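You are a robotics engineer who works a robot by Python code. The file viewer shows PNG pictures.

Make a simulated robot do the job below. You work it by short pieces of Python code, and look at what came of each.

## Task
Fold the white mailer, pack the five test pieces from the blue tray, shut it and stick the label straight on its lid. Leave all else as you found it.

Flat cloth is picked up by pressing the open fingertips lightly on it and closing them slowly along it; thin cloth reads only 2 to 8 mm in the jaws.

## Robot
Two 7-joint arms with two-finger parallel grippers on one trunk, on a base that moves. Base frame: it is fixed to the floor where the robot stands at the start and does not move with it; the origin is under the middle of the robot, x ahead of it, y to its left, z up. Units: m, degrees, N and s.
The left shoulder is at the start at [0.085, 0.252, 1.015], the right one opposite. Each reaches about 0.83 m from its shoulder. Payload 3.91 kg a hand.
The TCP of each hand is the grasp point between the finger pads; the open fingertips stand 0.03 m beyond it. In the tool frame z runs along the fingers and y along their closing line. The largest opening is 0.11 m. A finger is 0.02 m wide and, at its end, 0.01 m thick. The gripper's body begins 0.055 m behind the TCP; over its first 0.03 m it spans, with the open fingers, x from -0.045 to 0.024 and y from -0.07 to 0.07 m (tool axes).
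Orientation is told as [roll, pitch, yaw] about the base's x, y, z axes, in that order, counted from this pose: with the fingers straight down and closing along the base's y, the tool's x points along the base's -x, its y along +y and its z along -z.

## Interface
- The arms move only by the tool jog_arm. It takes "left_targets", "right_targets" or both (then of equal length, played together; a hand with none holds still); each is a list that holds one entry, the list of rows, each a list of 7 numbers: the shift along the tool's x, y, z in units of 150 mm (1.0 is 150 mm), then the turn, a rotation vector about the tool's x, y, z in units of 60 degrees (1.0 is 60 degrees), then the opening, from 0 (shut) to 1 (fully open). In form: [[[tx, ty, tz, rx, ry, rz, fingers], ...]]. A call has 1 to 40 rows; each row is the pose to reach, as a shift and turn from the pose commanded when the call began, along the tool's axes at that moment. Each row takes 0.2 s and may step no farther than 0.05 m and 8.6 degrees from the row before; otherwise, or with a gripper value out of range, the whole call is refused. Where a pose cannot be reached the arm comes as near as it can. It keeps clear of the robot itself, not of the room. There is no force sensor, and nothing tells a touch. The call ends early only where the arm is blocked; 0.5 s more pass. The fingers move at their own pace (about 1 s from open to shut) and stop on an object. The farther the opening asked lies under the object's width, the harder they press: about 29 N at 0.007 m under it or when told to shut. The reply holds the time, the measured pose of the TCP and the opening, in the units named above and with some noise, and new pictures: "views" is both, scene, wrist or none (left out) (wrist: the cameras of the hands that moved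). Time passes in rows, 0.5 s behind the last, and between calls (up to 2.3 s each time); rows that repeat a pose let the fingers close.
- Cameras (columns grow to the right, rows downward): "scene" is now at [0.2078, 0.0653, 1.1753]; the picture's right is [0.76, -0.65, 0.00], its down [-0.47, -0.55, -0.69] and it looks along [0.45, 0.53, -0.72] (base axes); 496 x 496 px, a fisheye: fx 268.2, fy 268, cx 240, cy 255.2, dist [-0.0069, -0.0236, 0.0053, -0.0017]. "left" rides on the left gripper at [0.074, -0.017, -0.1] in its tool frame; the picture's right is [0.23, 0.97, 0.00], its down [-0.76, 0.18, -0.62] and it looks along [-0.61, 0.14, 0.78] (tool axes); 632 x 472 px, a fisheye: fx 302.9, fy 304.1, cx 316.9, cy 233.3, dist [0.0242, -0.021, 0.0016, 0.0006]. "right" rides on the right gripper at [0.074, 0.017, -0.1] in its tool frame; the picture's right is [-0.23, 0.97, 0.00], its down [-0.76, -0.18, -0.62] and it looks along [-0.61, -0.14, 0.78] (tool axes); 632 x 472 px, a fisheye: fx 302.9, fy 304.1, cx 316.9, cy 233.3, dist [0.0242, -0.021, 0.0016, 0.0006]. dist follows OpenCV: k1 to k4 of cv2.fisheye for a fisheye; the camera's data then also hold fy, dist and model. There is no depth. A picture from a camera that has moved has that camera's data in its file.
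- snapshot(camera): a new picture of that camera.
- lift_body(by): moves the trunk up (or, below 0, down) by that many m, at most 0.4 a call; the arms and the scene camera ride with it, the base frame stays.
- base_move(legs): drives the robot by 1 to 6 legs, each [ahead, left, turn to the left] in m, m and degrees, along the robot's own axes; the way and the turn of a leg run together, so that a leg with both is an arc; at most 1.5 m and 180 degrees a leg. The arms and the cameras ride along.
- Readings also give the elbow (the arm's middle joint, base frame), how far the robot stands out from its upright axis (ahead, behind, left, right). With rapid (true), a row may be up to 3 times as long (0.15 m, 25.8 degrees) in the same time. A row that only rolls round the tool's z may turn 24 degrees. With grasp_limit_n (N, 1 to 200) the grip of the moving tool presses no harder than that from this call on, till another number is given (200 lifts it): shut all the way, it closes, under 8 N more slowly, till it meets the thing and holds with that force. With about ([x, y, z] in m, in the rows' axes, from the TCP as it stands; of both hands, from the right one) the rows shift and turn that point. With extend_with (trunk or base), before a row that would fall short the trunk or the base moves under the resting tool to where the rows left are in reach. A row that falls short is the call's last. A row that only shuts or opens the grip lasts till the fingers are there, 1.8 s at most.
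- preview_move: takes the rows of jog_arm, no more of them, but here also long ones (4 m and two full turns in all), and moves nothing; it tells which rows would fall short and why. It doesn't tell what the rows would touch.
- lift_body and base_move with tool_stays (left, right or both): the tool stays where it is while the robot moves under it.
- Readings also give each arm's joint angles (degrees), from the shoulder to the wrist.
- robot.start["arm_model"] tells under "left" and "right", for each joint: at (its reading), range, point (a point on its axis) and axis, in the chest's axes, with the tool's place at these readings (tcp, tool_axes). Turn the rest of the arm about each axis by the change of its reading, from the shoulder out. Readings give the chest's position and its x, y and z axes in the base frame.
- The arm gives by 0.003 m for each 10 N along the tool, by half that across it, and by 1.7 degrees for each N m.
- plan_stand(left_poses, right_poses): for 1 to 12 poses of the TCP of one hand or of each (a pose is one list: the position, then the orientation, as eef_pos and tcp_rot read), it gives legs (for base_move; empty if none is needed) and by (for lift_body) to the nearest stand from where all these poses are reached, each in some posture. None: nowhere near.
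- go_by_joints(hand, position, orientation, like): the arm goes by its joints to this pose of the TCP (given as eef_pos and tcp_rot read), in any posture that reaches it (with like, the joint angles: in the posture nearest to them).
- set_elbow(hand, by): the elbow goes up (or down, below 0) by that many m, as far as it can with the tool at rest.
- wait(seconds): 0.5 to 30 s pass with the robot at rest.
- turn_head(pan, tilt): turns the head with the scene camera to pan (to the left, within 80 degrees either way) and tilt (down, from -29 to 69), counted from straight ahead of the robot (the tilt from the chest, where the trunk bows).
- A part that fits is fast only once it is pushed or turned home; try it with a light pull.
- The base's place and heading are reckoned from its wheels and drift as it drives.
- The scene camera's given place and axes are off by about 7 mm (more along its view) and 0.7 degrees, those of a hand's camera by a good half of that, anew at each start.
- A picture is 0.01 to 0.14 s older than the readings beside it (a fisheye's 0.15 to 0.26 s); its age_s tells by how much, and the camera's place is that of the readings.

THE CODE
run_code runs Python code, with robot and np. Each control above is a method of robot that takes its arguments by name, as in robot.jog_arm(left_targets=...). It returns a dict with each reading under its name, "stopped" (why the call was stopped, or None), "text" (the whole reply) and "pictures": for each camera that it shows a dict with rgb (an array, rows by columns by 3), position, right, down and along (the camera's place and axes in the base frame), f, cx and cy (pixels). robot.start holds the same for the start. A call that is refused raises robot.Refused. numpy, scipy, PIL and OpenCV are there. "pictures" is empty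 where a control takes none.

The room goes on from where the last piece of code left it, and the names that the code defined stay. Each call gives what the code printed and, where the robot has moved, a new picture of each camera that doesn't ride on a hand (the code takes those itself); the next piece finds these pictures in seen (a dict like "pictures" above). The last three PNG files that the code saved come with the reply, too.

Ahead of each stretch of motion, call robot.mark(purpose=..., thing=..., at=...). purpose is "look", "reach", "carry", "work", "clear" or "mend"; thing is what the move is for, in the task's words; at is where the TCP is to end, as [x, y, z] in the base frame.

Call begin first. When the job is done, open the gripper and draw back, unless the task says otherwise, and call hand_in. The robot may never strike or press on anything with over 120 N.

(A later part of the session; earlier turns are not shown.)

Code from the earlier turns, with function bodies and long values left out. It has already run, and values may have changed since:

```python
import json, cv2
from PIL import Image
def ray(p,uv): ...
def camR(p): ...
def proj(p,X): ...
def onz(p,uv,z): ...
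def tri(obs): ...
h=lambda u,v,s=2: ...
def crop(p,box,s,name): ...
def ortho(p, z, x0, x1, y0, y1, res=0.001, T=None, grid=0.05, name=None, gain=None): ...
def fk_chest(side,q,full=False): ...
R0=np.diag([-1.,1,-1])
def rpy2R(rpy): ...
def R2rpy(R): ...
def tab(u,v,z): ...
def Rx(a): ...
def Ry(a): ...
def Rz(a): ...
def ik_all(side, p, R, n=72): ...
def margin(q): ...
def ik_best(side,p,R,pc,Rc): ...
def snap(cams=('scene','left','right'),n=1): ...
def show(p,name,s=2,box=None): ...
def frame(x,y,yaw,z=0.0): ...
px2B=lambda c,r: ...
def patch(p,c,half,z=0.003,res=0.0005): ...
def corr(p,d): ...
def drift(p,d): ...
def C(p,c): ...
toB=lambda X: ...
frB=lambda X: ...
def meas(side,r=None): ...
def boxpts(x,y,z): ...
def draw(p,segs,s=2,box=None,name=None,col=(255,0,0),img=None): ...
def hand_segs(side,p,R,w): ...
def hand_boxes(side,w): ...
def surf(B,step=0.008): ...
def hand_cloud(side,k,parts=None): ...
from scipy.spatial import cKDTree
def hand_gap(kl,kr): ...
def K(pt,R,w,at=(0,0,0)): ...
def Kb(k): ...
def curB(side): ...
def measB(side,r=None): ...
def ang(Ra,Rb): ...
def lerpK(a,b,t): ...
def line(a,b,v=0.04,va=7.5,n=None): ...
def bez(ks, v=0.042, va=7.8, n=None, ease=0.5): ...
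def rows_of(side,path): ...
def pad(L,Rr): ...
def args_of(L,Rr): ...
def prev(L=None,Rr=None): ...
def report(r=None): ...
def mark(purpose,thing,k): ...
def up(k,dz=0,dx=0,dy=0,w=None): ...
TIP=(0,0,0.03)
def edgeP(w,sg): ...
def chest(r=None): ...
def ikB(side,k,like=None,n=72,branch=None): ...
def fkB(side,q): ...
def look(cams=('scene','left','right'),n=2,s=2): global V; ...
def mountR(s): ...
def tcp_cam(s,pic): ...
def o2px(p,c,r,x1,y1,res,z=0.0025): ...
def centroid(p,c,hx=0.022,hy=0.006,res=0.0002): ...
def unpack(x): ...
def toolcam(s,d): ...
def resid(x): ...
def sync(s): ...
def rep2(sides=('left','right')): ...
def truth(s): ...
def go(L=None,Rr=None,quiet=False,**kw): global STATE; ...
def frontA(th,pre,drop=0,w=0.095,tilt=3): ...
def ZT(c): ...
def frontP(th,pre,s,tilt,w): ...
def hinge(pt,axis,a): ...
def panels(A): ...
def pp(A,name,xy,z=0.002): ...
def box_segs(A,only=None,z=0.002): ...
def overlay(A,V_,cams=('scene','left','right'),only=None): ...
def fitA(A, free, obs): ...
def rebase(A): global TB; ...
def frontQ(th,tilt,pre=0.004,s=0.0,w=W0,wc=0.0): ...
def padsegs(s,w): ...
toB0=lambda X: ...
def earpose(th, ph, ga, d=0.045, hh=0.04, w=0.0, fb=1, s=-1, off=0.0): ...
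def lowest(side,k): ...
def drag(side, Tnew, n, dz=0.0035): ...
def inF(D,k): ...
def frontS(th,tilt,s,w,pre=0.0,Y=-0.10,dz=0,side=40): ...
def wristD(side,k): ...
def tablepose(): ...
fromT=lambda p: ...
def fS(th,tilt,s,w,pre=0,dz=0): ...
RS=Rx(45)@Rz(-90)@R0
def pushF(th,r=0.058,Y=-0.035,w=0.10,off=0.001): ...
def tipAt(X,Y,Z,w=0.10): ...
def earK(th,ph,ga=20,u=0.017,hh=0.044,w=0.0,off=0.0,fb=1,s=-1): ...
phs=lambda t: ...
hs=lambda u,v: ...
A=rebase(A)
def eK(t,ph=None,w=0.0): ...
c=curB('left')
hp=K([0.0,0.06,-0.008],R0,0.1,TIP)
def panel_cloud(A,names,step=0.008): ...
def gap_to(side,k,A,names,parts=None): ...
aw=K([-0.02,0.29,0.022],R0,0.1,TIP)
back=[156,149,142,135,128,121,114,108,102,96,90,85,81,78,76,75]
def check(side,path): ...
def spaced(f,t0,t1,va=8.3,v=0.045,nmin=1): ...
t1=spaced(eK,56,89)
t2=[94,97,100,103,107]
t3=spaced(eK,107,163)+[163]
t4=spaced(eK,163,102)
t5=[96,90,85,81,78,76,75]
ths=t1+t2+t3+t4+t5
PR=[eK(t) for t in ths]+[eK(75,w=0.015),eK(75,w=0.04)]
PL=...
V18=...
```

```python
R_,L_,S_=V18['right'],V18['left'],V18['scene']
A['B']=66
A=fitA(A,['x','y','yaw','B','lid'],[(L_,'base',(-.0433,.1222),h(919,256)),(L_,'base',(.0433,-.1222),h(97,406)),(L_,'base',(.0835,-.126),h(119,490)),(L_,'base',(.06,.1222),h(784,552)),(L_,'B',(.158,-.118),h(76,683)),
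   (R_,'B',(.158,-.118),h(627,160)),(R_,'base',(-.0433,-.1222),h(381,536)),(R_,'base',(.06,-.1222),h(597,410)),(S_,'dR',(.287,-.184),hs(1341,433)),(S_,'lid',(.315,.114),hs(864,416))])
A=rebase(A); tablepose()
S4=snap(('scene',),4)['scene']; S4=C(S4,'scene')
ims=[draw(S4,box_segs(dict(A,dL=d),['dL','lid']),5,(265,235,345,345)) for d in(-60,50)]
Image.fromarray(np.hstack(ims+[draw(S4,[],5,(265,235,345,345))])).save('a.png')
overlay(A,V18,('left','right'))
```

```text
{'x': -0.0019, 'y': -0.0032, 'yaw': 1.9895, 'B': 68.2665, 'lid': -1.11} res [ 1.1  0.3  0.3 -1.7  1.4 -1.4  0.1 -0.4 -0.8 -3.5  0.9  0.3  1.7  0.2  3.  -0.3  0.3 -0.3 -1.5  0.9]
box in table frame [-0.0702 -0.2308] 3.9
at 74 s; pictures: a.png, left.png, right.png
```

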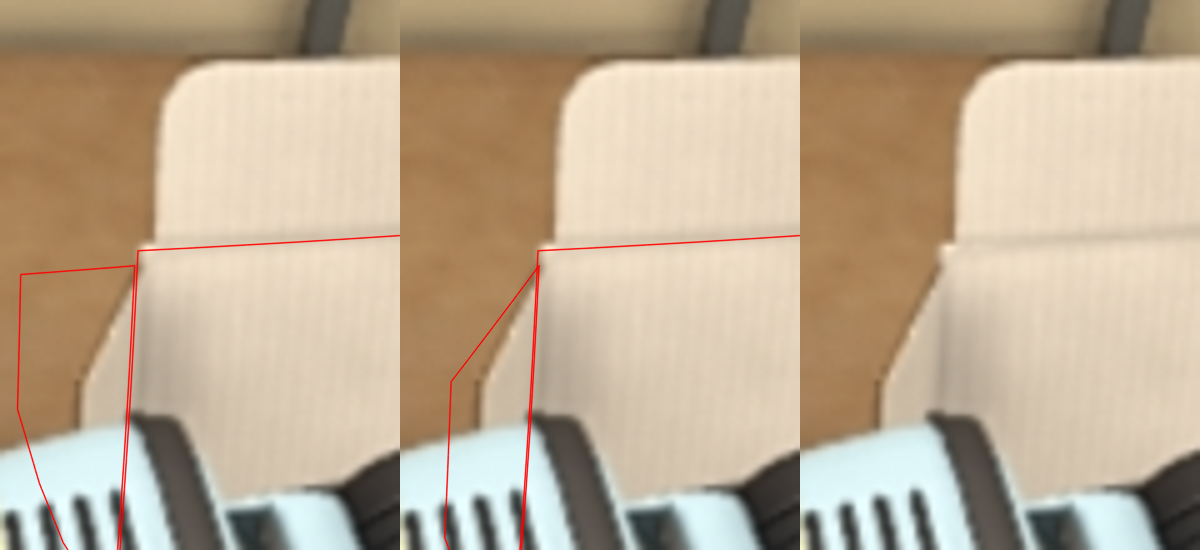

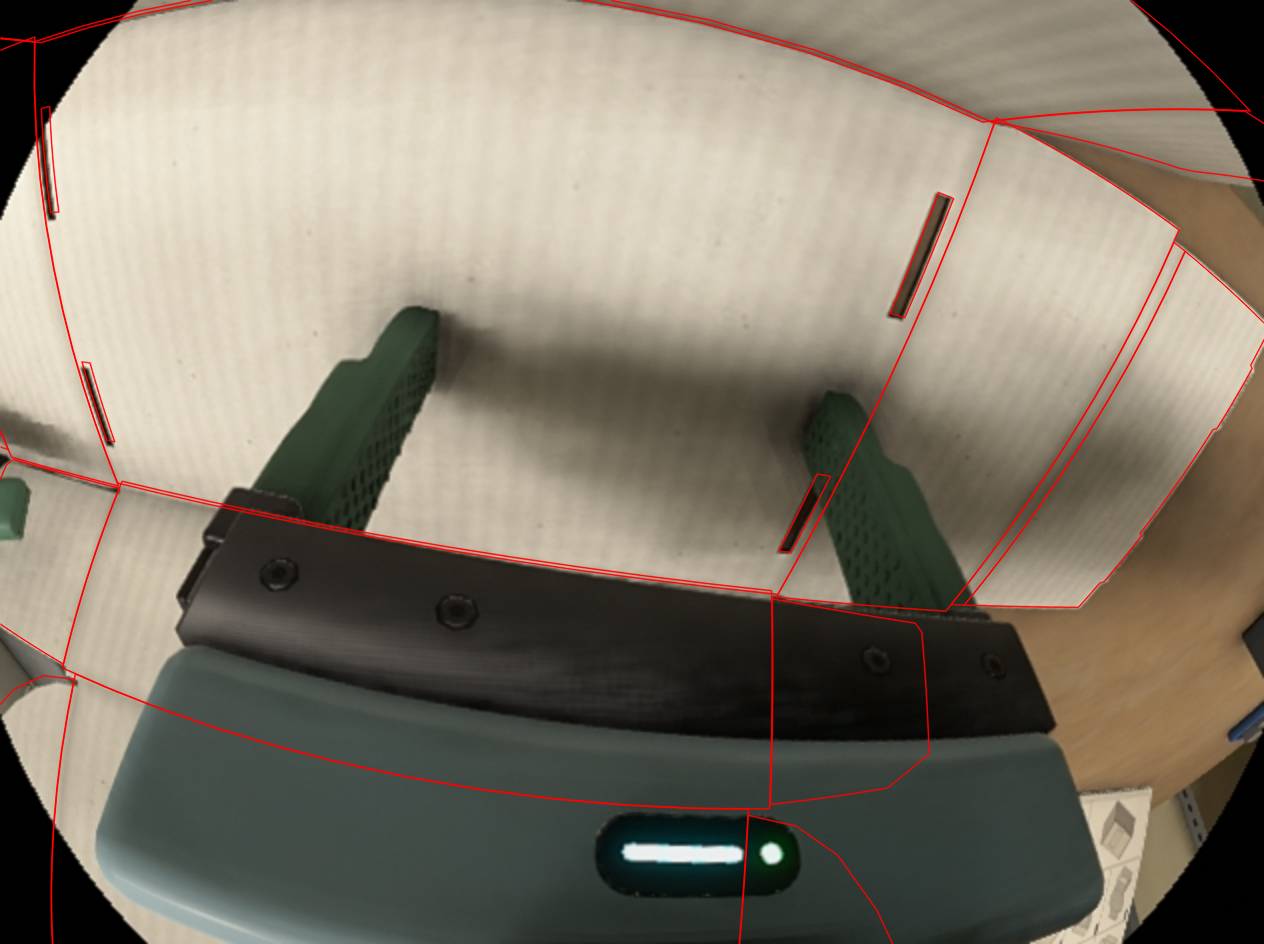

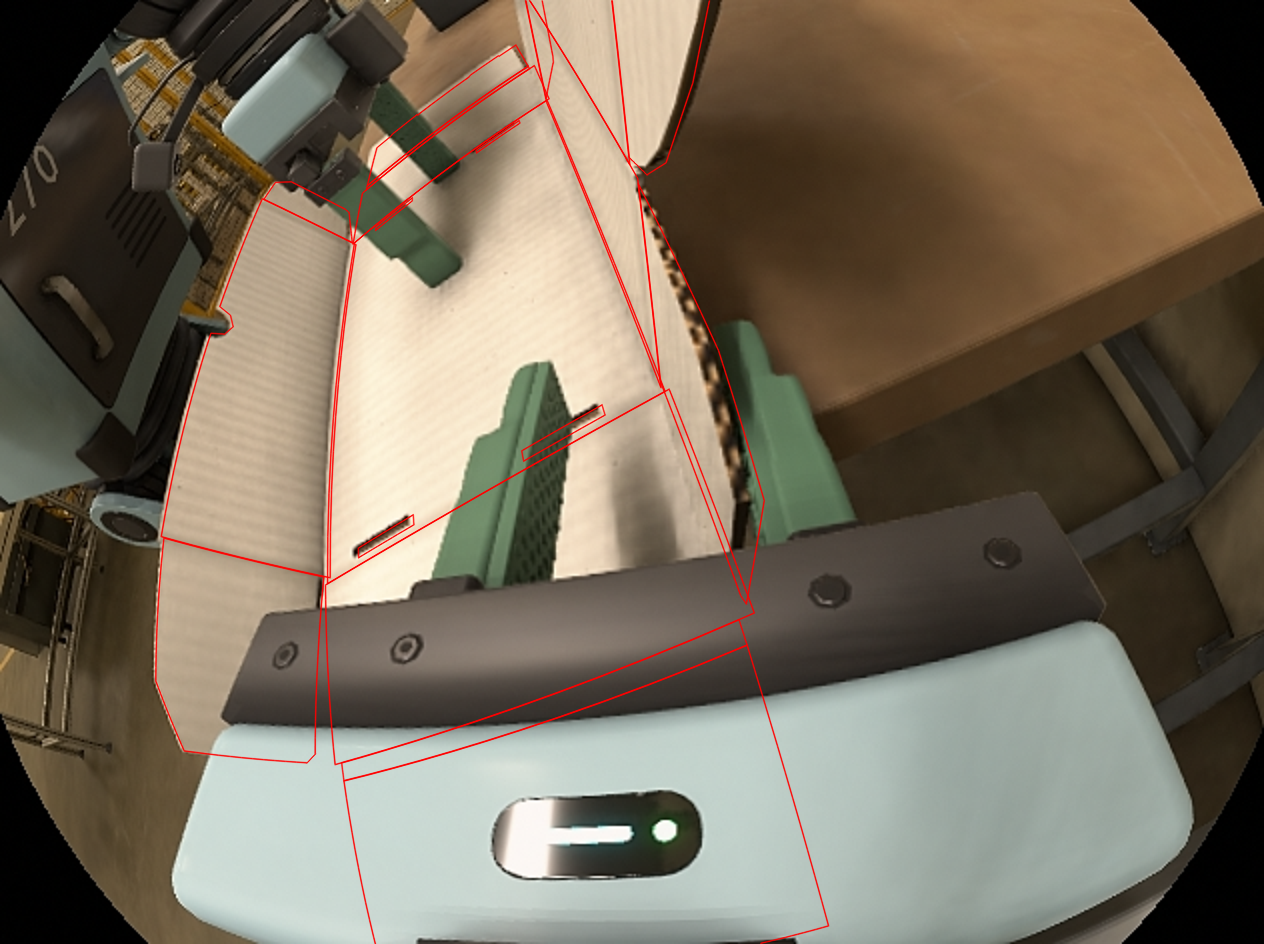

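```python
A.update(dL=60,lid=0,eBR=3,eBL=-12,F=75)
def earframe(th,ph,fb,s):
    t,f=np.radians([th,ph]); ew=np.array([fb*np.cos(t),0,np.sin(t)]); nw=np.array([-fb*np.sin(t),0,np.cos(t)]); o=np.array([0,s*1.,0])
    return np.array([fb*0.0815,s*0.1253,0.001]),ew,o*np.cos(f)+nw*np.sin(f),nw*np.cos(f)-o*np.sin(f)
EAR=np.array([(0,3),(74,3),(78,6.5),(78,57.5),(54,70),(0,74)],np.float32)
def earpush(side,th,ph,fb,s,R,w,fing,r=0.052,hh=0.032,gap=0.0):
    c,ew,ee,ne=earframe(th,ph,fb,s); Bx=hand_boxes(side,w)
    names=[f+t for f in fing for t in('tip','')]
    pts=np.vstack([surf(Bx[n],0.003) for n in names])
    tipc=np.mean([Bx[f+'tip'][1::2].mean(0) for f in fing],0)
    p=c+hh*ew+r*ee-R@tipc; W=pts@R.T+p-c
    ins=np.array([cv2.pointPolygonTest(EAR,(float(a*1000),float(b*1000)),False)>=0 for a,b in zip(W@ee,W@ew)])
    return (p-ne*((W@ne)[ins].max()+0.001+gap),R,w)
sync('right'); c=curB('right')
def give(ph): return np.interp(ph,[0,45,90,165],[0,3,0,-8])
phis=[12,30,50,70,90,110,130,148,162,162,135]
B_=[]
for i,ph in enumerate(phis):
    u=min(1,(i+1)/4); Rr_=lerpK(c,(c[0],RS,0),u)[1]
    B_.append(earpush('right',68+give(ph),ph,1,-1,Rr_,0.04+0.05*min(1,(i+1)/3),['f+']))
k=earpush('right',68,100,1,-1,RS,0.08,['f+']); B_+=[k,up(k,0.0,-0.012,-0.044,w=0.055)]
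k0=earpush('right',75,-15,-1,-1,RS,0.0,['f+','f-'],gap=0.012)
kk=B_[-1]
T=[up(kk,0.012,-0.028,-0.036,w=0.028)]
T+=[(np.array([x,y,z]),RS,0.0) for x,y,z in[(-0.06,-0.252,0.088),(-0.104,-0.25,0.08),(-0.128,-0.228,0.066)]]+[k0]
print(kk[0],T[0][0],k0[0])
F_=[earpush('right',75+give(ph),ph,-1,-1,RS,0.0,['f+','f-']) for ph in[0,24,48,72,96,120,143,162,162,135,100]]
PR=B_+T+F_
print(check('right',PR))
sts=[dict(A,eBR=p_,B=68+give(p_)) for p_ in phis+[100,72]]+[dict(A,eBR=72)]*len(T)+[dict(A,eBR=72,eFR=p_,F=75+give(p_)) for p_ in[0,24,48,72,96,120,143,162,162,135,100]]
for i,(k,s_) in enumerate(zip(PR,sts)):
    print(i,k[0],{n:round(gap_to('right',k,s_,[n]),3) for n in['eBR','eFR','B','F','dR','lid','aR','base']})
prev(None,PR)
```

```text
[-0.0123 -0.1897  0.0716] [-0.0403 -0.2257  0.0836] [-0.143  -0.1856  0.0389]
[(17, np.float64(0.0525), np.float64(0.0))]
0 [ 0.0571 -0.1997  0.0517] {'eBR': 0.001, 'eFR': 0.106, 'B': 0.048, 'F': 0.116, 'dR': 0.055, 'lid': 0.066, 'aR': 0.023, 'base': 0.056}
1 [ 0.0338 -0.1957  0.0586] {'eBR': 0.003, 'eFR': 0.085, 'B': 0.047, 'F': 0.089, 'dR': 0.055, 'lid': 0.064, 'aR': 0.027, 'base': 0.058}
2 [ 0.0107 -0.1871  0.064 ] {'eBR': 0.004, 'eFR': 0.055, 'B': 0.046, 'F': 0.059, 'dR': 0.054, 'lid': 0.063, 'aR': 0.033, 'base': 0.056}
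3 [ 0.0003 -0.1738  0.0682] {'eBR': 0.003, 'eFR': 0.044, 'B': 0.048, 'F': 0.044, 'dR': 0.055, 'lid': 0.062, 'aR': 0.039, 'base': 0.05}
4 [-0.0047 -0.1546  0.0714] {'eBR': 0.003, 'eFR': 0.035, 'B': 0.047, 'F': 0.035, 'dR': 0.056, 'lid': 0.059, 'aR': 0.042, 'base': 0.044}
5 [-0.0026 -0.1364  0.0725] {'eBR': 0.003, 'eFR': 0.034, 'B': 0.044, 'F': 0.034, 'dR': 0.055, 'lid': 0.055, 'aR': 0.044, 'base': 0.043}
6 [ 0.0057 -0.1187  0.0706] {'eBR': 0.003, 'eFR': 0.041, 'B': 0.037, 'F': 0.041, 'dR': 0.049, 'lid': 0.048, 'aR': 0.048, 'base': 0.041}
7 [ 0.0181 -0.1054  0.0657] {'eBR': 0.003, 'eFR': 0.053, 'B': 0.025, 'F': 0.051, 'dR': 0.039, 'lid': 0.038, 'aR': 0.052, 'base': 0.037}
8 [ 0.0282 -0.099   0.0609] {'eBR': 0.003, 'eFR': 0.063, 'B': 0.015, 'F': 0.06, 'dR': 0.029, 'lid': 0.03, 'aR': 0.053, 'base': 0.032}
9 [ 0.0282 -0.099   0.0609] {'eBR': 0.003, 'eFR': 0.063, 'B': 0.015, 'F': 0.06, 'dR': 0.029, 'lid': 0.03, 'aR': 0.053, 'base': 0.032}
10 [ 0.0088 -0.1146  0.0696] {'eBR': 0.003, 'eFR': 0.044, 'B': 0.034, 'F': 0.043, 'dR': 0.047, 'lid': 0.046, 'aR': 0.049, 'base': 0.04}
11 [-0.0003 -0.1457  0.0716] {'eBR': 0.003, 'eFR': 0.042, 'B': 0.046, 'F': 0.042, 'dR': 0.057, 'lid': 0.058, 'aR': 0.042, 'base': 0.042}
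12 [-0.0123 -0.1897  0.0716] {'eBR': 0.012, 'eFR': 0.053, 'B': 0.081, 'F': 0.058, 'dR': 0.078, 'lid': 0.095, 'aR': 0.042, 'base': 0.064}
13 [-0.0403 -0.2257  0.0836] {'eBR': 0.064, 'eFR': 0.052, 'B': 0.137, 'F': 0.08, 'dR': 0.123, 'lid': 0.149, 'aR': 0.055, 'base': 0.097}
14 [-0.06  -0.252  0.088] {'eBR': 0.106, 'eFR': 0.056, 'B': 0.179, 'F': 0.103, 'dR': 0.154, 'lid': 0.191, 'aR': 0.068, 'base': 0.12}
15 [-0.104 -0.25   0.08 ] {'eBR': 0.135, 'eFR': 0.026, 'B': 0.21, 'F': 0.096, 'dR': 0.19, 'lid': 0.22, 'aR': 0.061, 'base': 0.115}
16 [-0.128 -0.228  0.066] {'eBR': 0.142, 'eFR': 0.002, 'B': 0.214, 'F': 0.078, 'dR': 0.2, 'lid': 0.219, 'aR': 0.052, 'base': 0.095}
17 [-0.143  -0.1856  0.0389] {'eBR': 0.119, 'eFR': 0.011, 'B': 0.196, 'F': 0.054, 'dR': 0.197, 'lid': 0.205, 'aR': 0.051, 'base': 0.064}
18 [-0.1141 -0.1985  0.0466] {'eBR': 0.107, 'eFR': 0.002, 'B': 0.181, 'F': 0.047, 'dR': 0.175, 'lid': 0.187, 'aR': 0.027, 'base': 0.057}
19 [-0.0831 -0.2008  0.0547] {'eBR': 0.091, 'eFR': 0.002, 'B': 0.161, 'F': 0.047, 'dR': 0.147, 'lid': 0.166, 'aR': 0.025, 'base': 0.06}
20 [-0.0595 -0.1916  0.0597] {'eBR': 0.067, 'eFR': 0.003, 'B': 0.14, 'F': 0.043, 'dR': 0.122, 'lid': 0.144, 'aR': 0.031, 'base': 0.056}
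21 [-0.0445 -0.1733  0.0643] {'eBR': 0.05, 'eFR': 0.003, 'B': 0.12, 'F': 0.043, 'dR': 0.103, 'lid': 0.123, 'aR': 0.035, 'base': 0.047}
22 [-0.0394 -0.1499  0.0672] {'eBR': 0.044, 'eFR': 0.001, 'B': 0.105, 'F': 0.042, 'dR': 0.093, 'lid': 0.107, 'aR': 0.038, 'base': 0.039}
23 [-0.0436 -0.1298  0.0684] {'eBR': 0.033, 'eFR': 0.003, 'B': 0.1, 'F': 0.039, 'dR': 0.093, 'lid': 0.103, 'aR': 0.041, 'base': 0.039}
24 [-0.0555 -0.1114  0.0662] {'eBR': 0.026, 'eFR': 0.001, 'B': 0.103, 'F': 0.028, 'dR': 0.102, 'lid': 0.106, 'aR': 0.048, 'base': 0.037}
25 [-0.0701 -0.1002  0.0617] {'eBR': 0.033, 'eFR': 0.001, 'B': 0.11, 'F': 0.014, 'dR': 0.113, 'lid': 0.115, 'aR': 0.053, 'base': 0.032}
26 [-0.0701 -0.1002  0.0617] {'eBR': 0.033, 'eFR': 0.001, 'B': 0.11, 'F': 0.014, 'dR': 0.113, 'lid': 0.115, 'aR': 0.053, 'base': 0.032}
27 [-0.0505 -0.1175  0.0674] {'eBR': 0.027, 'eFR': 0.002, 'B': 0.101, 'F': 0.033, 'dR': 0.098, 'lid': 0.104, 'aR': 0.045, 'base': 0.038}
28 [-0.0396 -0.1466  0.0676] {'eBR': 0.043, 'eFR': 0.001, 'B': 0.104, 'F': 0.042, 'dR': 0.093, 'lid': 0.106, 'aR': 0.038, 'base': 0.039}
rows 29 min hand gap 0.069 at 8
every row is in reach
at 74 s; pictures: scene
```

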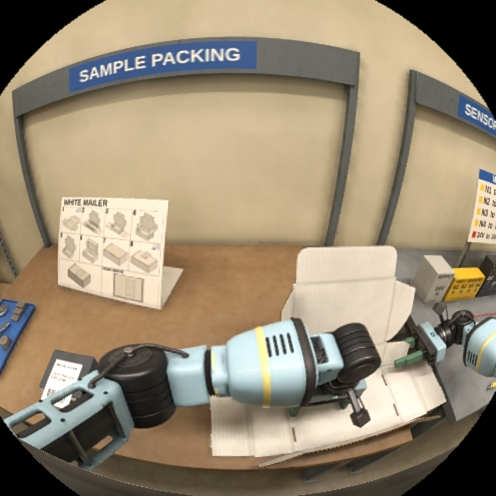

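```python
import inspect
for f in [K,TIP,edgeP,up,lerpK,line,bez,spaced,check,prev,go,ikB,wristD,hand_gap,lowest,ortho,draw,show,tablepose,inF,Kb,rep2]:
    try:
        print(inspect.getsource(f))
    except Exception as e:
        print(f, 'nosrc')
V=look(); overlay(A,V)
```

```text
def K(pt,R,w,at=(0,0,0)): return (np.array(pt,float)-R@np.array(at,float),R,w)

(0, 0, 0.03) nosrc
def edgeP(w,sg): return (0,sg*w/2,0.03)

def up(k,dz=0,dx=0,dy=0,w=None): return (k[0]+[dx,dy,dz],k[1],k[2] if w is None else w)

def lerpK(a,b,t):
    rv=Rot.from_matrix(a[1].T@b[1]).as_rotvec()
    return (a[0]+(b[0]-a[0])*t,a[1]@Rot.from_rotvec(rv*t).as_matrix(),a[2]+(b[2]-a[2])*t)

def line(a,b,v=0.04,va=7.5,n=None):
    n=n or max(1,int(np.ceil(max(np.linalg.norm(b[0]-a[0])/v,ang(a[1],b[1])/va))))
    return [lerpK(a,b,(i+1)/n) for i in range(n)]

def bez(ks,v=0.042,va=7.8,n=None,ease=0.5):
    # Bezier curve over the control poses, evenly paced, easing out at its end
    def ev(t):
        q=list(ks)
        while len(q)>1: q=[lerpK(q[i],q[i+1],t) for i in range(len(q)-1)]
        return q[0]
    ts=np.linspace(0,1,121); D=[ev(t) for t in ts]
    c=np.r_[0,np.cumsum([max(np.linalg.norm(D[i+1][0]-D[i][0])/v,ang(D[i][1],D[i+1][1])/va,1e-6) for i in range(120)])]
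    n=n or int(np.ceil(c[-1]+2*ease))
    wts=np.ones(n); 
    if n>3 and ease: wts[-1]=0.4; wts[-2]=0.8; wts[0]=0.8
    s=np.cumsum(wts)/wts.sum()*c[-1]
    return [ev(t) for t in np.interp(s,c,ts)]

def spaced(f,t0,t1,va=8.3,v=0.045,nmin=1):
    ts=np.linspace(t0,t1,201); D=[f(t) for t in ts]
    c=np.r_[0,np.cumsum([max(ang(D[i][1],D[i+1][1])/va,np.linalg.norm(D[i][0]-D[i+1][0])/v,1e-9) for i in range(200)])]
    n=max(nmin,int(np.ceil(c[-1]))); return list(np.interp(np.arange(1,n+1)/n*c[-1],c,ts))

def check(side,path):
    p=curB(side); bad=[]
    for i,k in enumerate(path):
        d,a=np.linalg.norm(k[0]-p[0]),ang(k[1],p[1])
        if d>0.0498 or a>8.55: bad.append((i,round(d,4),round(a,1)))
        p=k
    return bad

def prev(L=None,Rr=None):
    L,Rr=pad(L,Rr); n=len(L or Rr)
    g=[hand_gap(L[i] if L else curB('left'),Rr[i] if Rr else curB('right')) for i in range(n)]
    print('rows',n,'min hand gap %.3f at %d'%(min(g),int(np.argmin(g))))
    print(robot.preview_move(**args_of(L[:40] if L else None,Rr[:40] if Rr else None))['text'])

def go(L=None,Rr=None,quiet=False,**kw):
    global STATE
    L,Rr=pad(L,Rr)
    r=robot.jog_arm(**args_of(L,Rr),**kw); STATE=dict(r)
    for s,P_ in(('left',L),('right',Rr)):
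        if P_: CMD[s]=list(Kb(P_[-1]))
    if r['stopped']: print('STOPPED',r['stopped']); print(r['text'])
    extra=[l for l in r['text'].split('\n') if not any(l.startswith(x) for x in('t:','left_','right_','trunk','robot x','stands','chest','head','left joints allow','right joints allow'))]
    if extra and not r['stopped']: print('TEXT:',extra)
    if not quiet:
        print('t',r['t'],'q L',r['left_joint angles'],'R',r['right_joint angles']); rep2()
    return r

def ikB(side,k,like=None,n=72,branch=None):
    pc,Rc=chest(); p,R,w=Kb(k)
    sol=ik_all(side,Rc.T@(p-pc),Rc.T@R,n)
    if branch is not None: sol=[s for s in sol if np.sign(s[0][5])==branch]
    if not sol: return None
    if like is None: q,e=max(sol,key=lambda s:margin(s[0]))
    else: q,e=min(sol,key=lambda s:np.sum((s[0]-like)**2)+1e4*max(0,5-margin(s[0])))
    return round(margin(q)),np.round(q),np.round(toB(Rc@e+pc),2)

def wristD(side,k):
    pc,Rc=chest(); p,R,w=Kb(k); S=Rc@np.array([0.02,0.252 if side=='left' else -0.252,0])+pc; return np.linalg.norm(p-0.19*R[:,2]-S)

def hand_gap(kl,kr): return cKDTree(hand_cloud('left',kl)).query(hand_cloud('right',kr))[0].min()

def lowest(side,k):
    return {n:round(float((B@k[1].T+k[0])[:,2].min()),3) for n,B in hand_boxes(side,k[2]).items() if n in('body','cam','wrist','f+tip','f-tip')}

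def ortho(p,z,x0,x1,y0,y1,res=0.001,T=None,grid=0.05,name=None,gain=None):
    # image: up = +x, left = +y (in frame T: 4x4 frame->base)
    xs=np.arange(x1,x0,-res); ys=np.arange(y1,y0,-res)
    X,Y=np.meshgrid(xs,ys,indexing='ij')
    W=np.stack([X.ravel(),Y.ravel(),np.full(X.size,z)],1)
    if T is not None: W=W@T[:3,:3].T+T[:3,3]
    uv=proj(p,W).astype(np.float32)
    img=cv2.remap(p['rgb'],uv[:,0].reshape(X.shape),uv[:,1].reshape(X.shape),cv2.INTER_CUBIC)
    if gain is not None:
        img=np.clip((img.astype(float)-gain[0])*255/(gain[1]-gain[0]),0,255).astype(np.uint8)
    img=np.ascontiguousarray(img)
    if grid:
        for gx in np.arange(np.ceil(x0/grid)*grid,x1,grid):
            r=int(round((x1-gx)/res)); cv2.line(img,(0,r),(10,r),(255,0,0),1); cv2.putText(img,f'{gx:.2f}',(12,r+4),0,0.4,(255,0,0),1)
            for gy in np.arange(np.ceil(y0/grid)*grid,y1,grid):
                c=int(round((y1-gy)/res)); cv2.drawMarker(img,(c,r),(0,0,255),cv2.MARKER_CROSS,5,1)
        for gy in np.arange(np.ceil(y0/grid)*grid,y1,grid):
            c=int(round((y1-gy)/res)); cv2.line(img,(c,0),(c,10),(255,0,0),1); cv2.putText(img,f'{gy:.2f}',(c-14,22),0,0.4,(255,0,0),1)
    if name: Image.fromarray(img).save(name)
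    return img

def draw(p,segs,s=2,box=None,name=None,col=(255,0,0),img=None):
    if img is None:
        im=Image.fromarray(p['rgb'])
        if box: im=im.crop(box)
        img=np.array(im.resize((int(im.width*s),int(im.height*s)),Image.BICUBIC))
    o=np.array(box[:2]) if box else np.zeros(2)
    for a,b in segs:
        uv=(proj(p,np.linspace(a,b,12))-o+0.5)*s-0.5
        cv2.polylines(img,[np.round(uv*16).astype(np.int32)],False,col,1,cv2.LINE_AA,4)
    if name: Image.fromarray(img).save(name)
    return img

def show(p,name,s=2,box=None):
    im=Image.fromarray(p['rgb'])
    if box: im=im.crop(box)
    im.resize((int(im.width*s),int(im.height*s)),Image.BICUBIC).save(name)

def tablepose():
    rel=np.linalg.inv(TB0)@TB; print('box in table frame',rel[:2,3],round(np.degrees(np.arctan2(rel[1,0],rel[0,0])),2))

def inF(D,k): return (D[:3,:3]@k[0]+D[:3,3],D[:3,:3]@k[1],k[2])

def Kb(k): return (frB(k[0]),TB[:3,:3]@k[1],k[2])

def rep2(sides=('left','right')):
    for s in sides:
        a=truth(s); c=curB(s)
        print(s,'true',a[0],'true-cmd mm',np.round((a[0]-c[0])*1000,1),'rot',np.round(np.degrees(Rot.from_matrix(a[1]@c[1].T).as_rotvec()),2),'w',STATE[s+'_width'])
at 74 s; pictures: scene.png, left.png, right.png
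```

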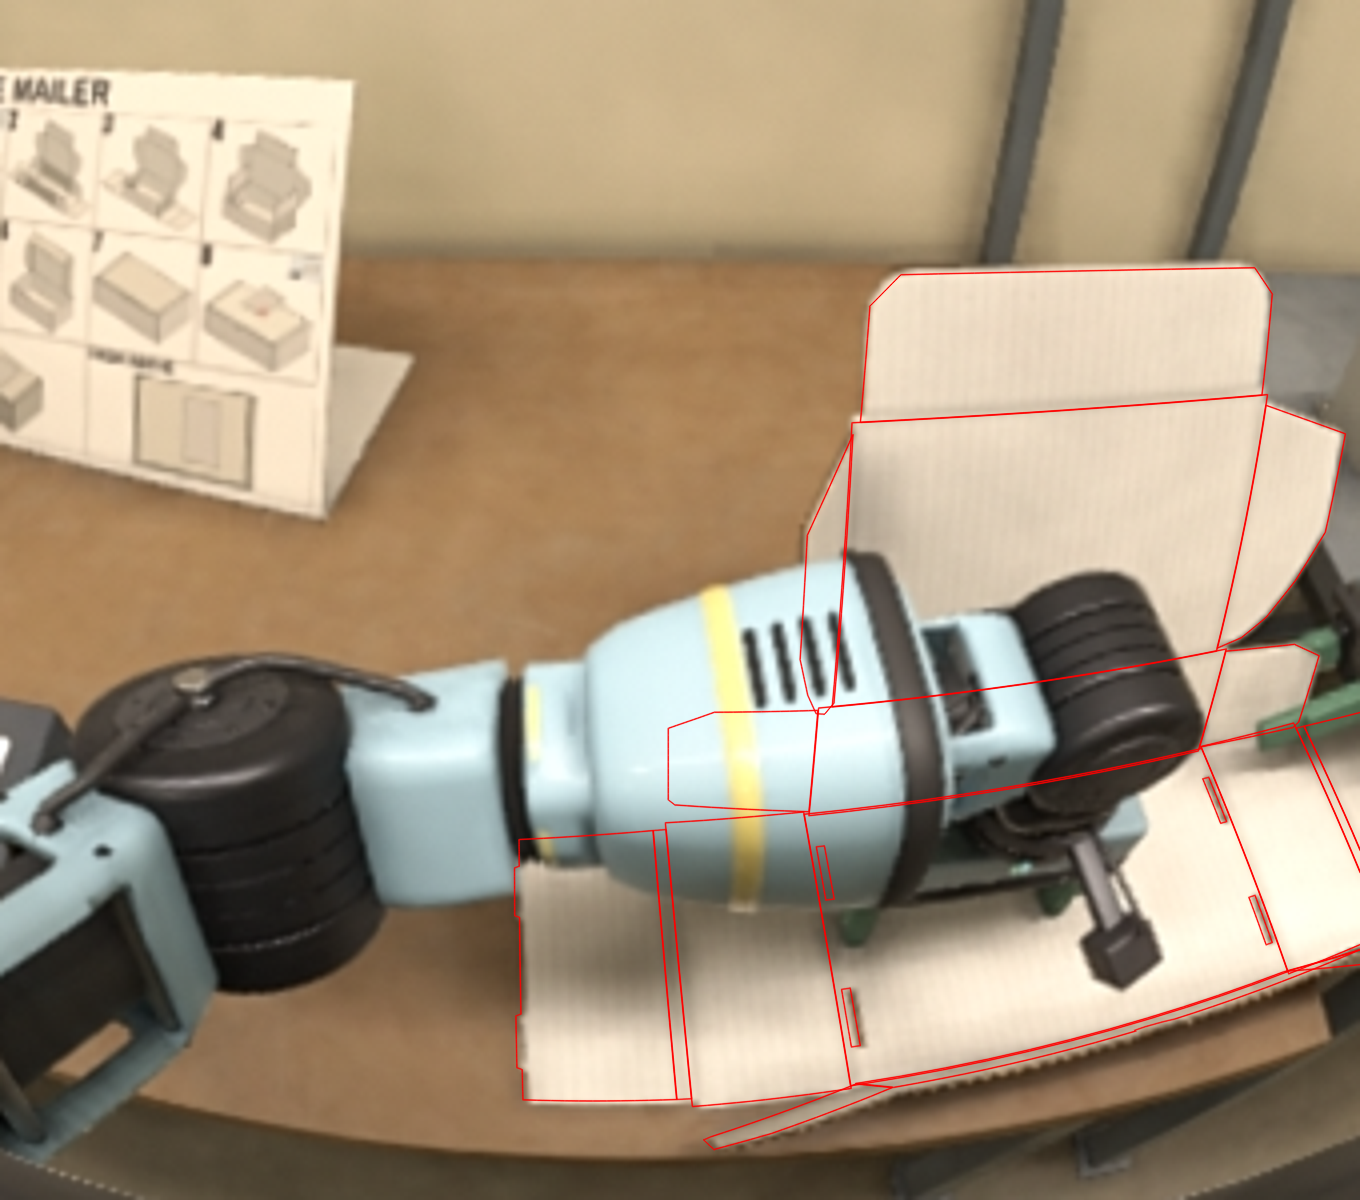

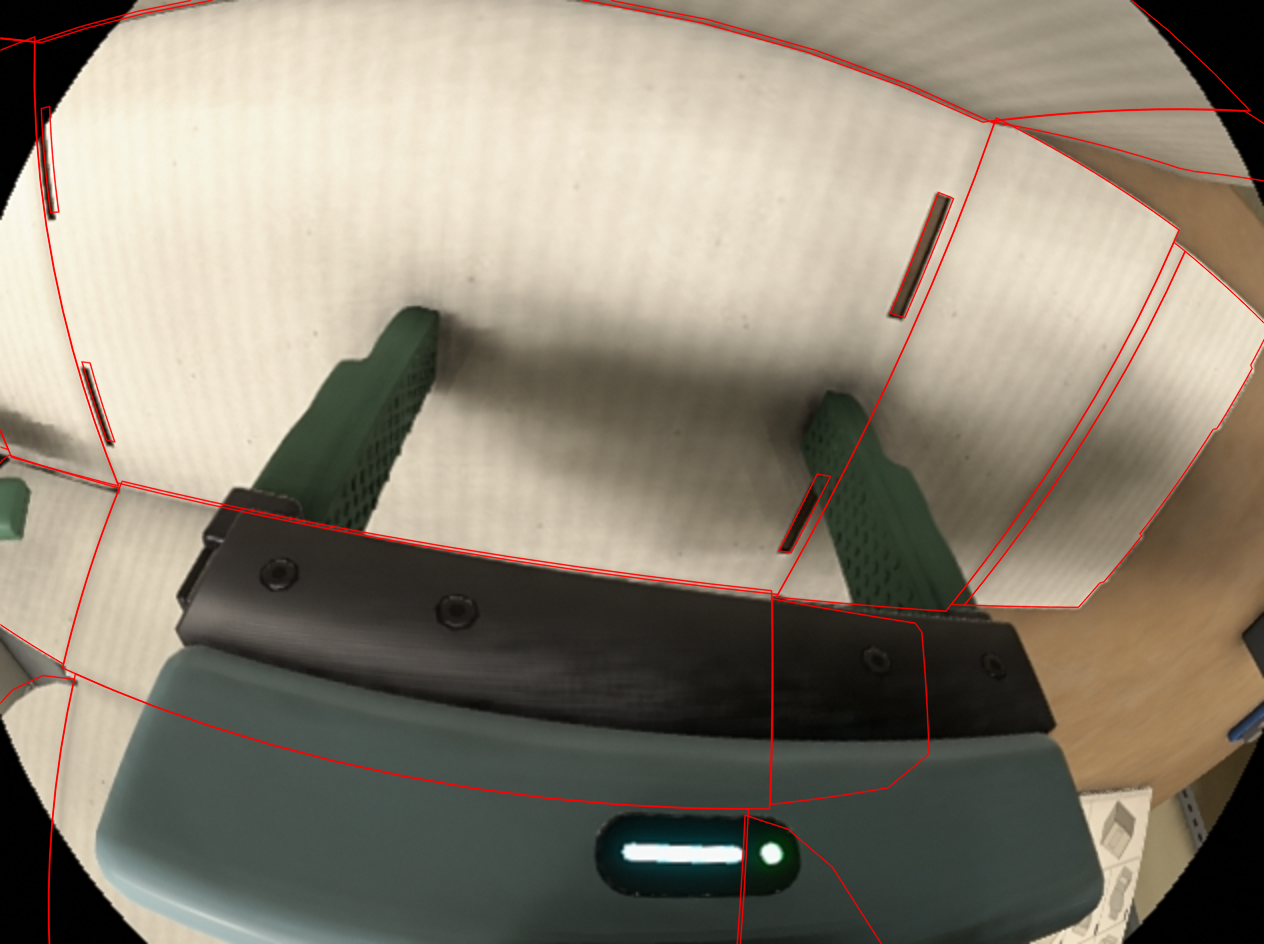

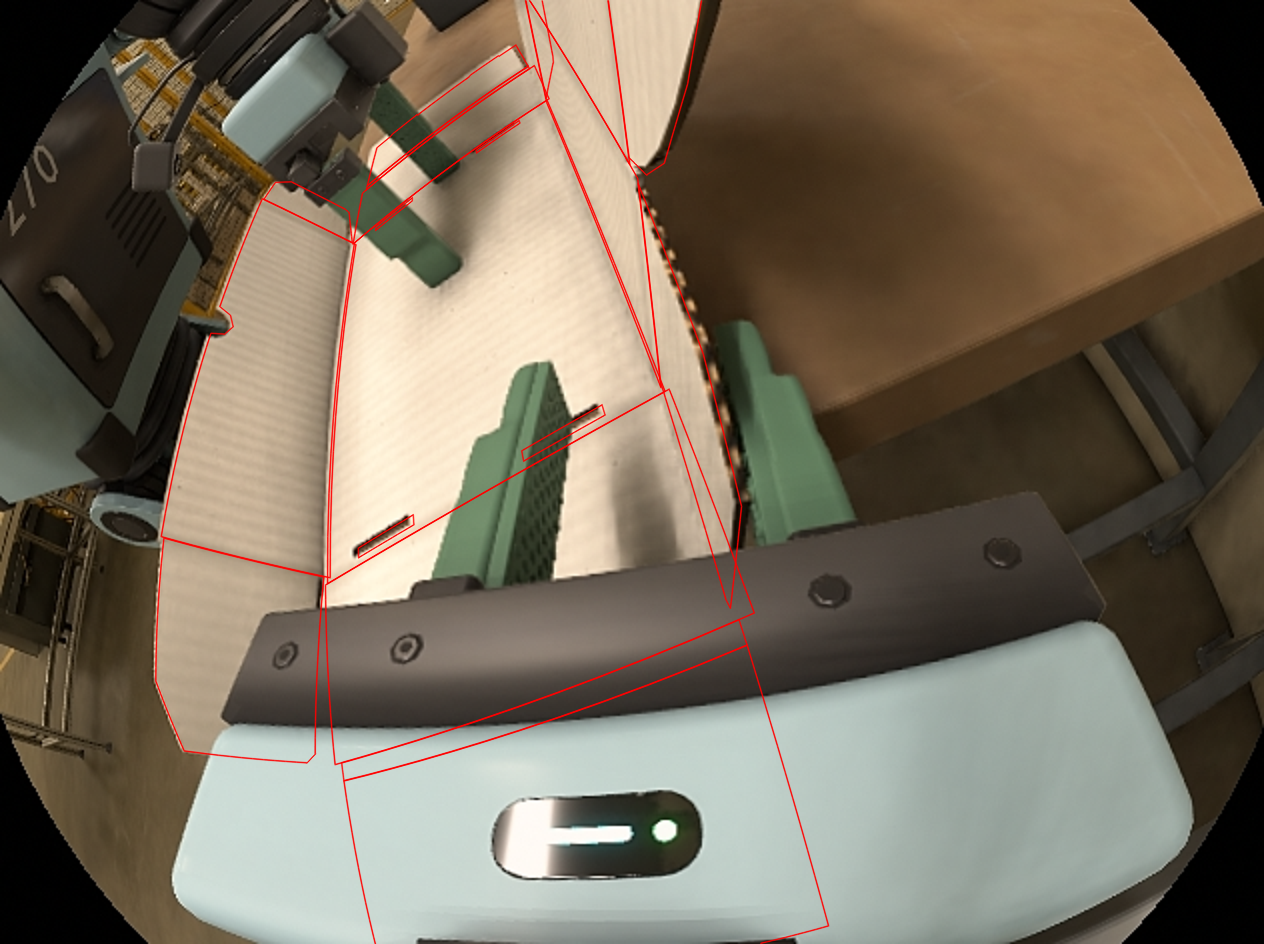

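```python
T2=[T[0],T[1],(np.array([-0.105,-0.252,0.08]),RS,0.0),(np.array([-0.141,-0.228,0.062]),RS,0.0),T[4]]
PR=B_+T2+F_
print(check('right',PR))
A2=dict(A); A2['eBR']=75
for i in range(12,17):
    print(i,[round(gap_to('right',lerpK(PR[i],PR[i+1],t),A2,['eFR','F','eBR','aR','cR']),4) for t in (0,0.25,0.5,0.75,1)])
prev(None,PR)
```

```text
[]
12 [0.0161, 0.0264, 0.0391, 0.0514, 0.0519]
13 [0.0519, 0.0525, 0.0532, 0.0545, 0.0561]
14 [0.0561, 0.0464, 0.0378, 0.0309, 0.0274]
15 [0.0274, 0.02, 0.0126, 0.0081, 0.0156]
16 [0.0156, 0.0144, 0.0103, 0.0111, 0.0115]
rows 29 min hand gap 0.069 at 8
every row is in reach
at 74 s; pictures: scene
```

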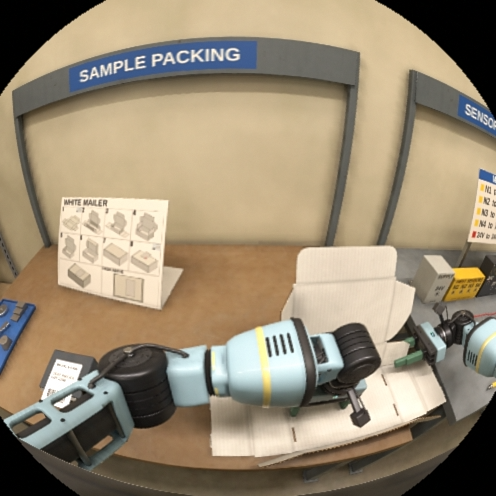

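```python
mark('work','white mailer: back right ear',B_[8])
r=go(None,B_)
V=look(); A['eBR']=75; overlay(A,V)
```

```text
t 76.9 q L [88.8, -15.1, -84.0, 72.2, 61.5, -93.9, 87.5] R [73.2, 83.0, -69.0, 94.4, -48.7, 70.7, -99.9]
left true [0.0048 0.0601 0.0318] true-cmd mm [ 0.6 -3.1  9.8] rot [-0.03 -0.25  0.19] w 0.0993
right true [-0.0145 -0.1884  0.07  ] true-cmd mm [-2.1  1.2 -1.6] rot [-0.09 -0.29 -0.06] w 0.0549
at 77 s; pictures: scene, scene.png, left.png, right.png
```

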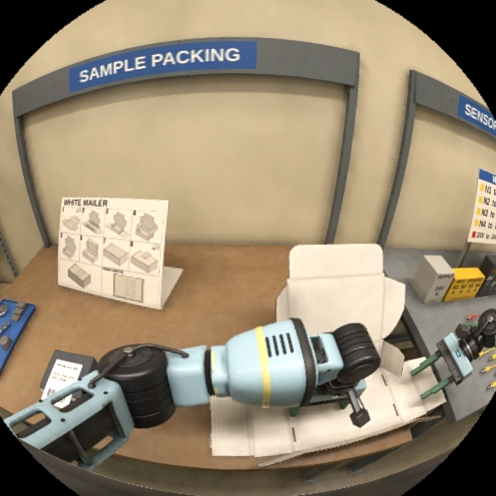

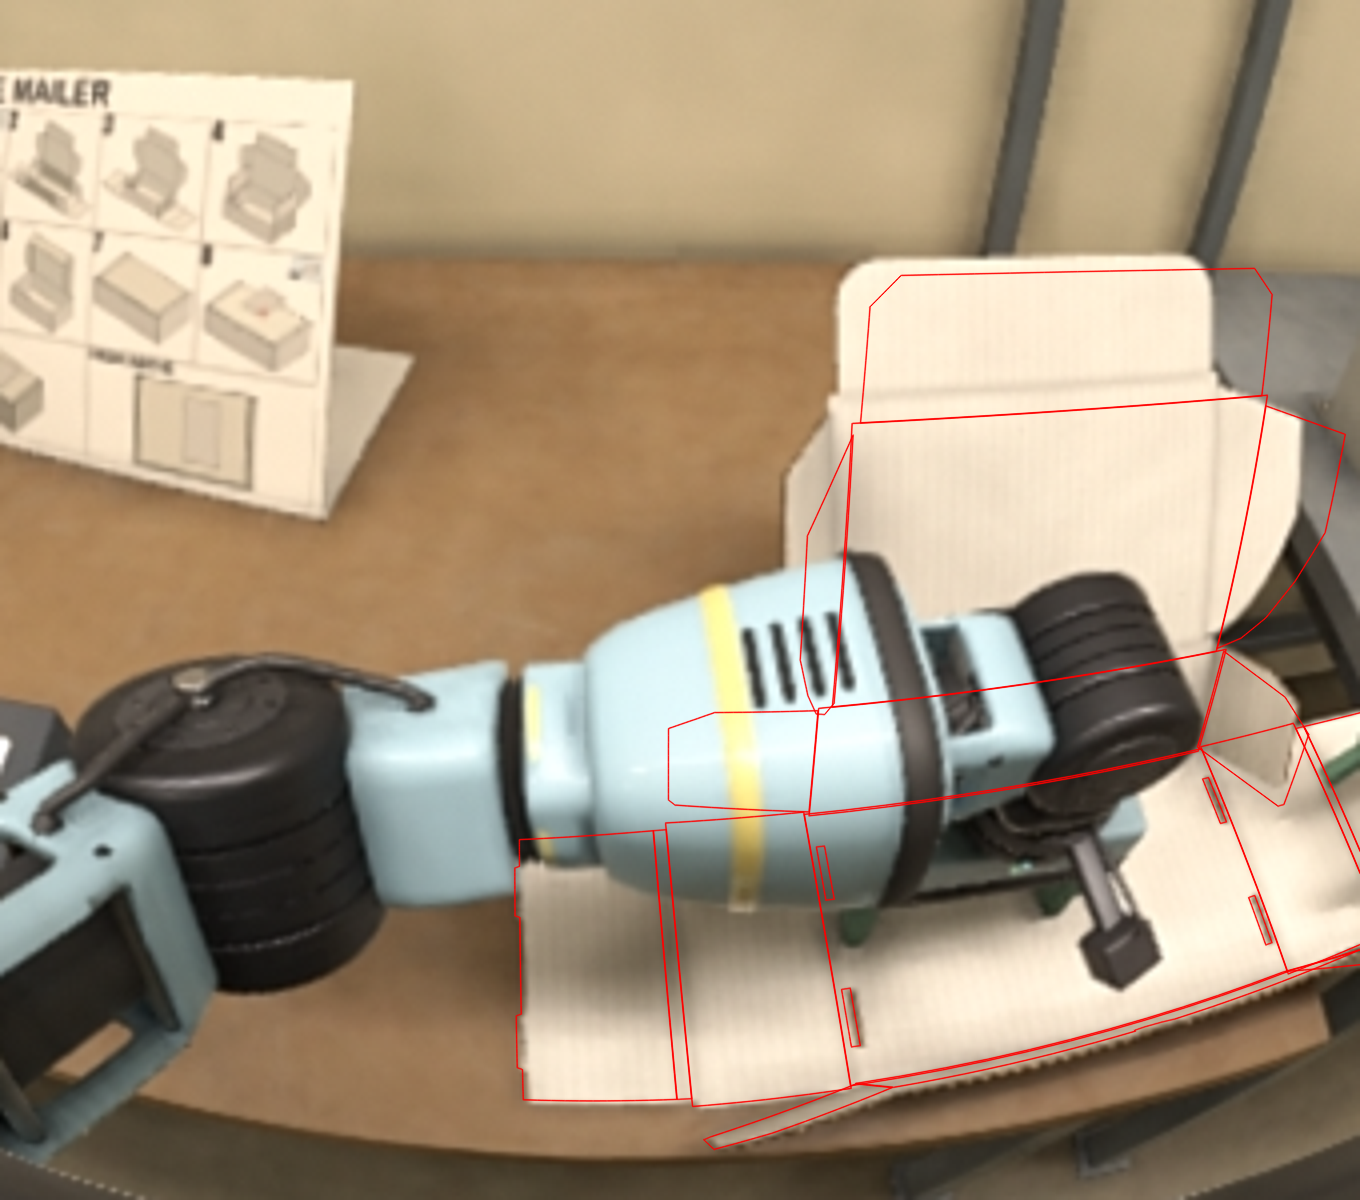

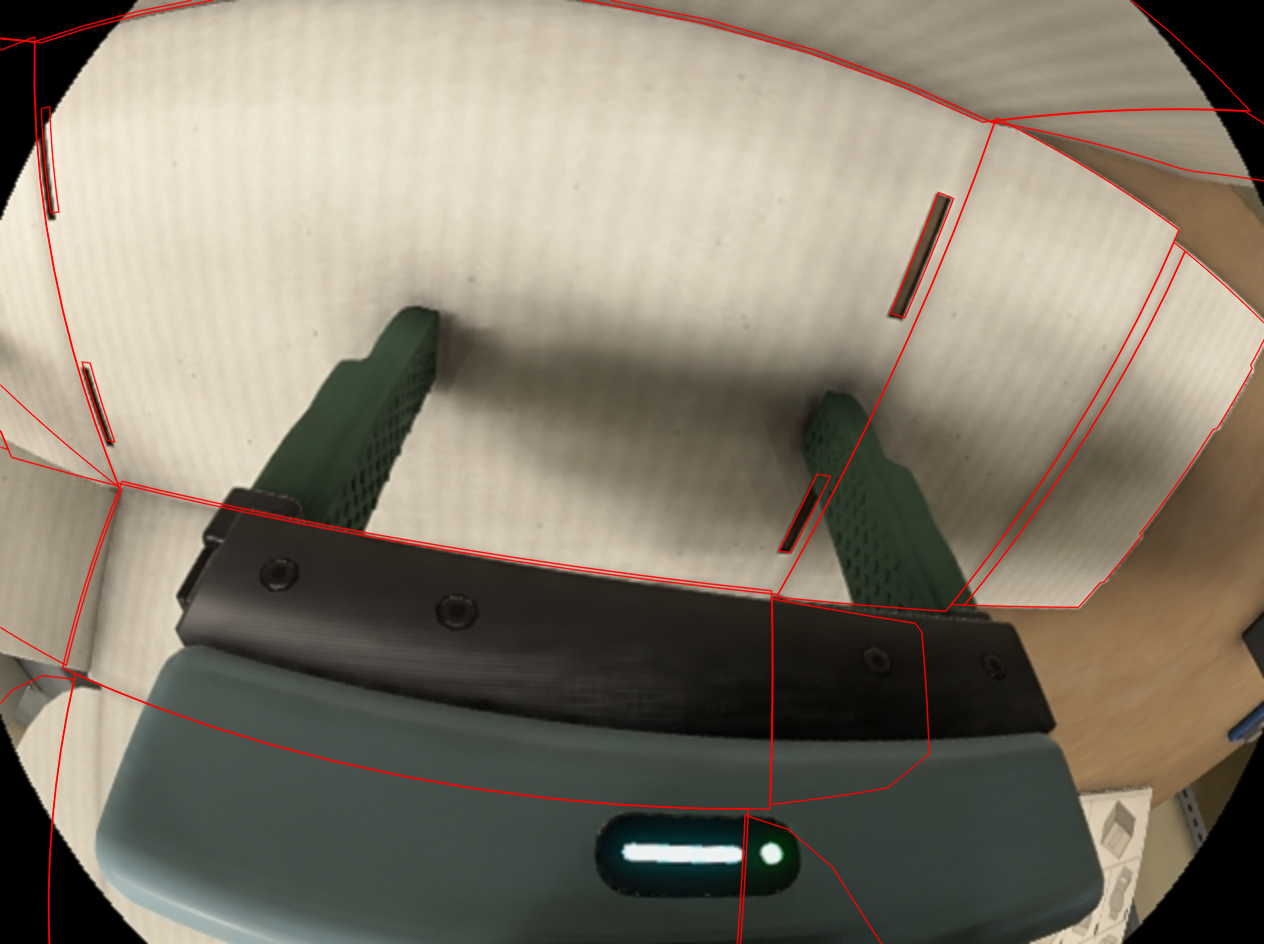

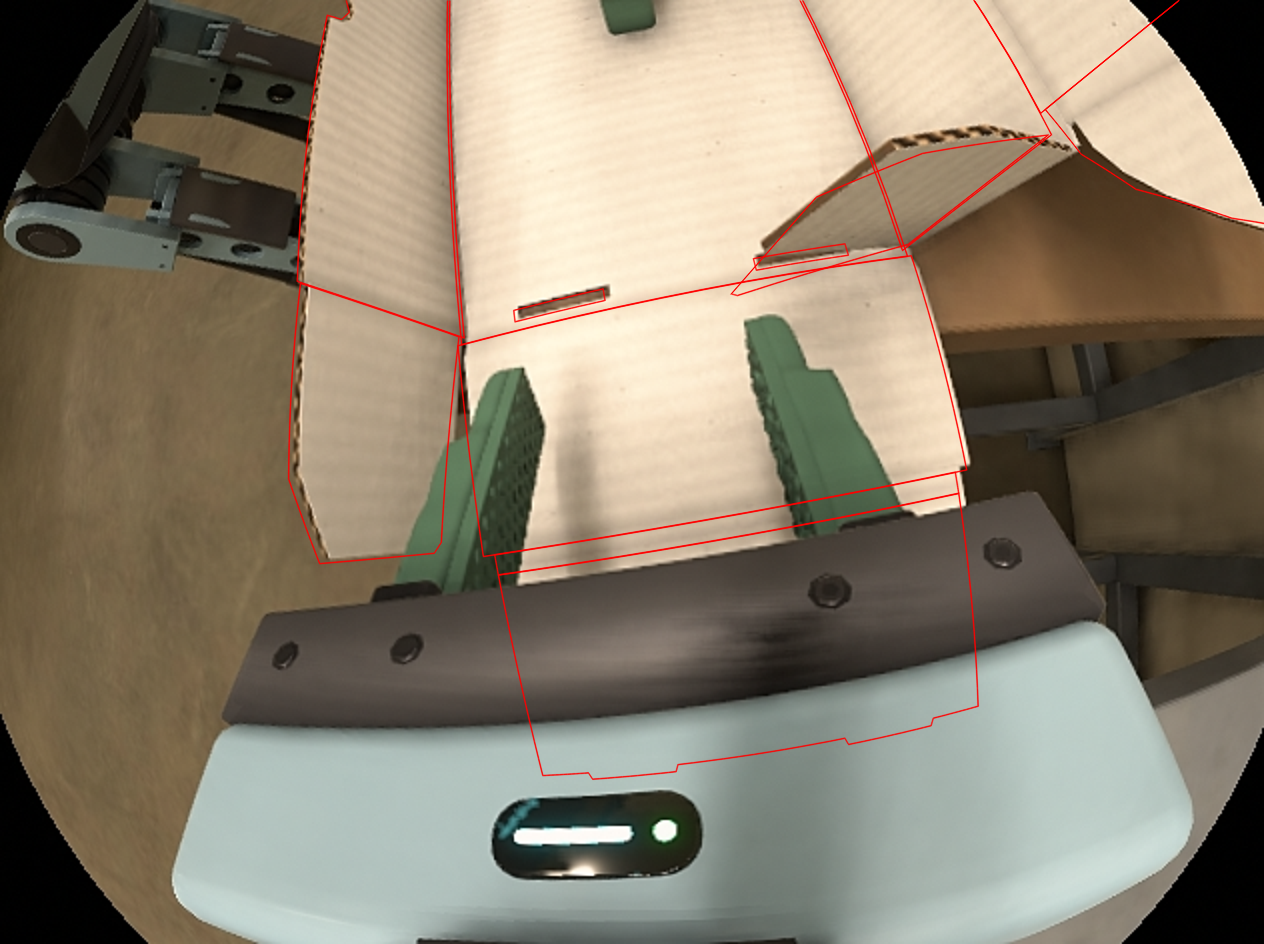

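```python
obs=[(V['scene'],'lid',(.315,-.118),hs(1216,387)),(V['scene'],'lid',(.315,.118),hs(831,399)),
     (V['right'],'B',(.1555,-.1253),h(1078,150)),(V['right'],'eBR',(.139,-.2032,0.001),h(893,143)),(V['right'],'eBR',(.0855,-.2022,0.001),h(764,247))]
A=fitA(A,['B','lid','eBR'],obs); overlay(A,V)
```

```text
{'B': 55.2476, 'lid': 1.6999, 'eBR': 80.042} res [ 0.9 -2.4 -0.9  0.2 -1.   0.7  2.3 -1.3 -4.8  2. ]
at 77 s; pictures: scene.png, left.png, right.png
```

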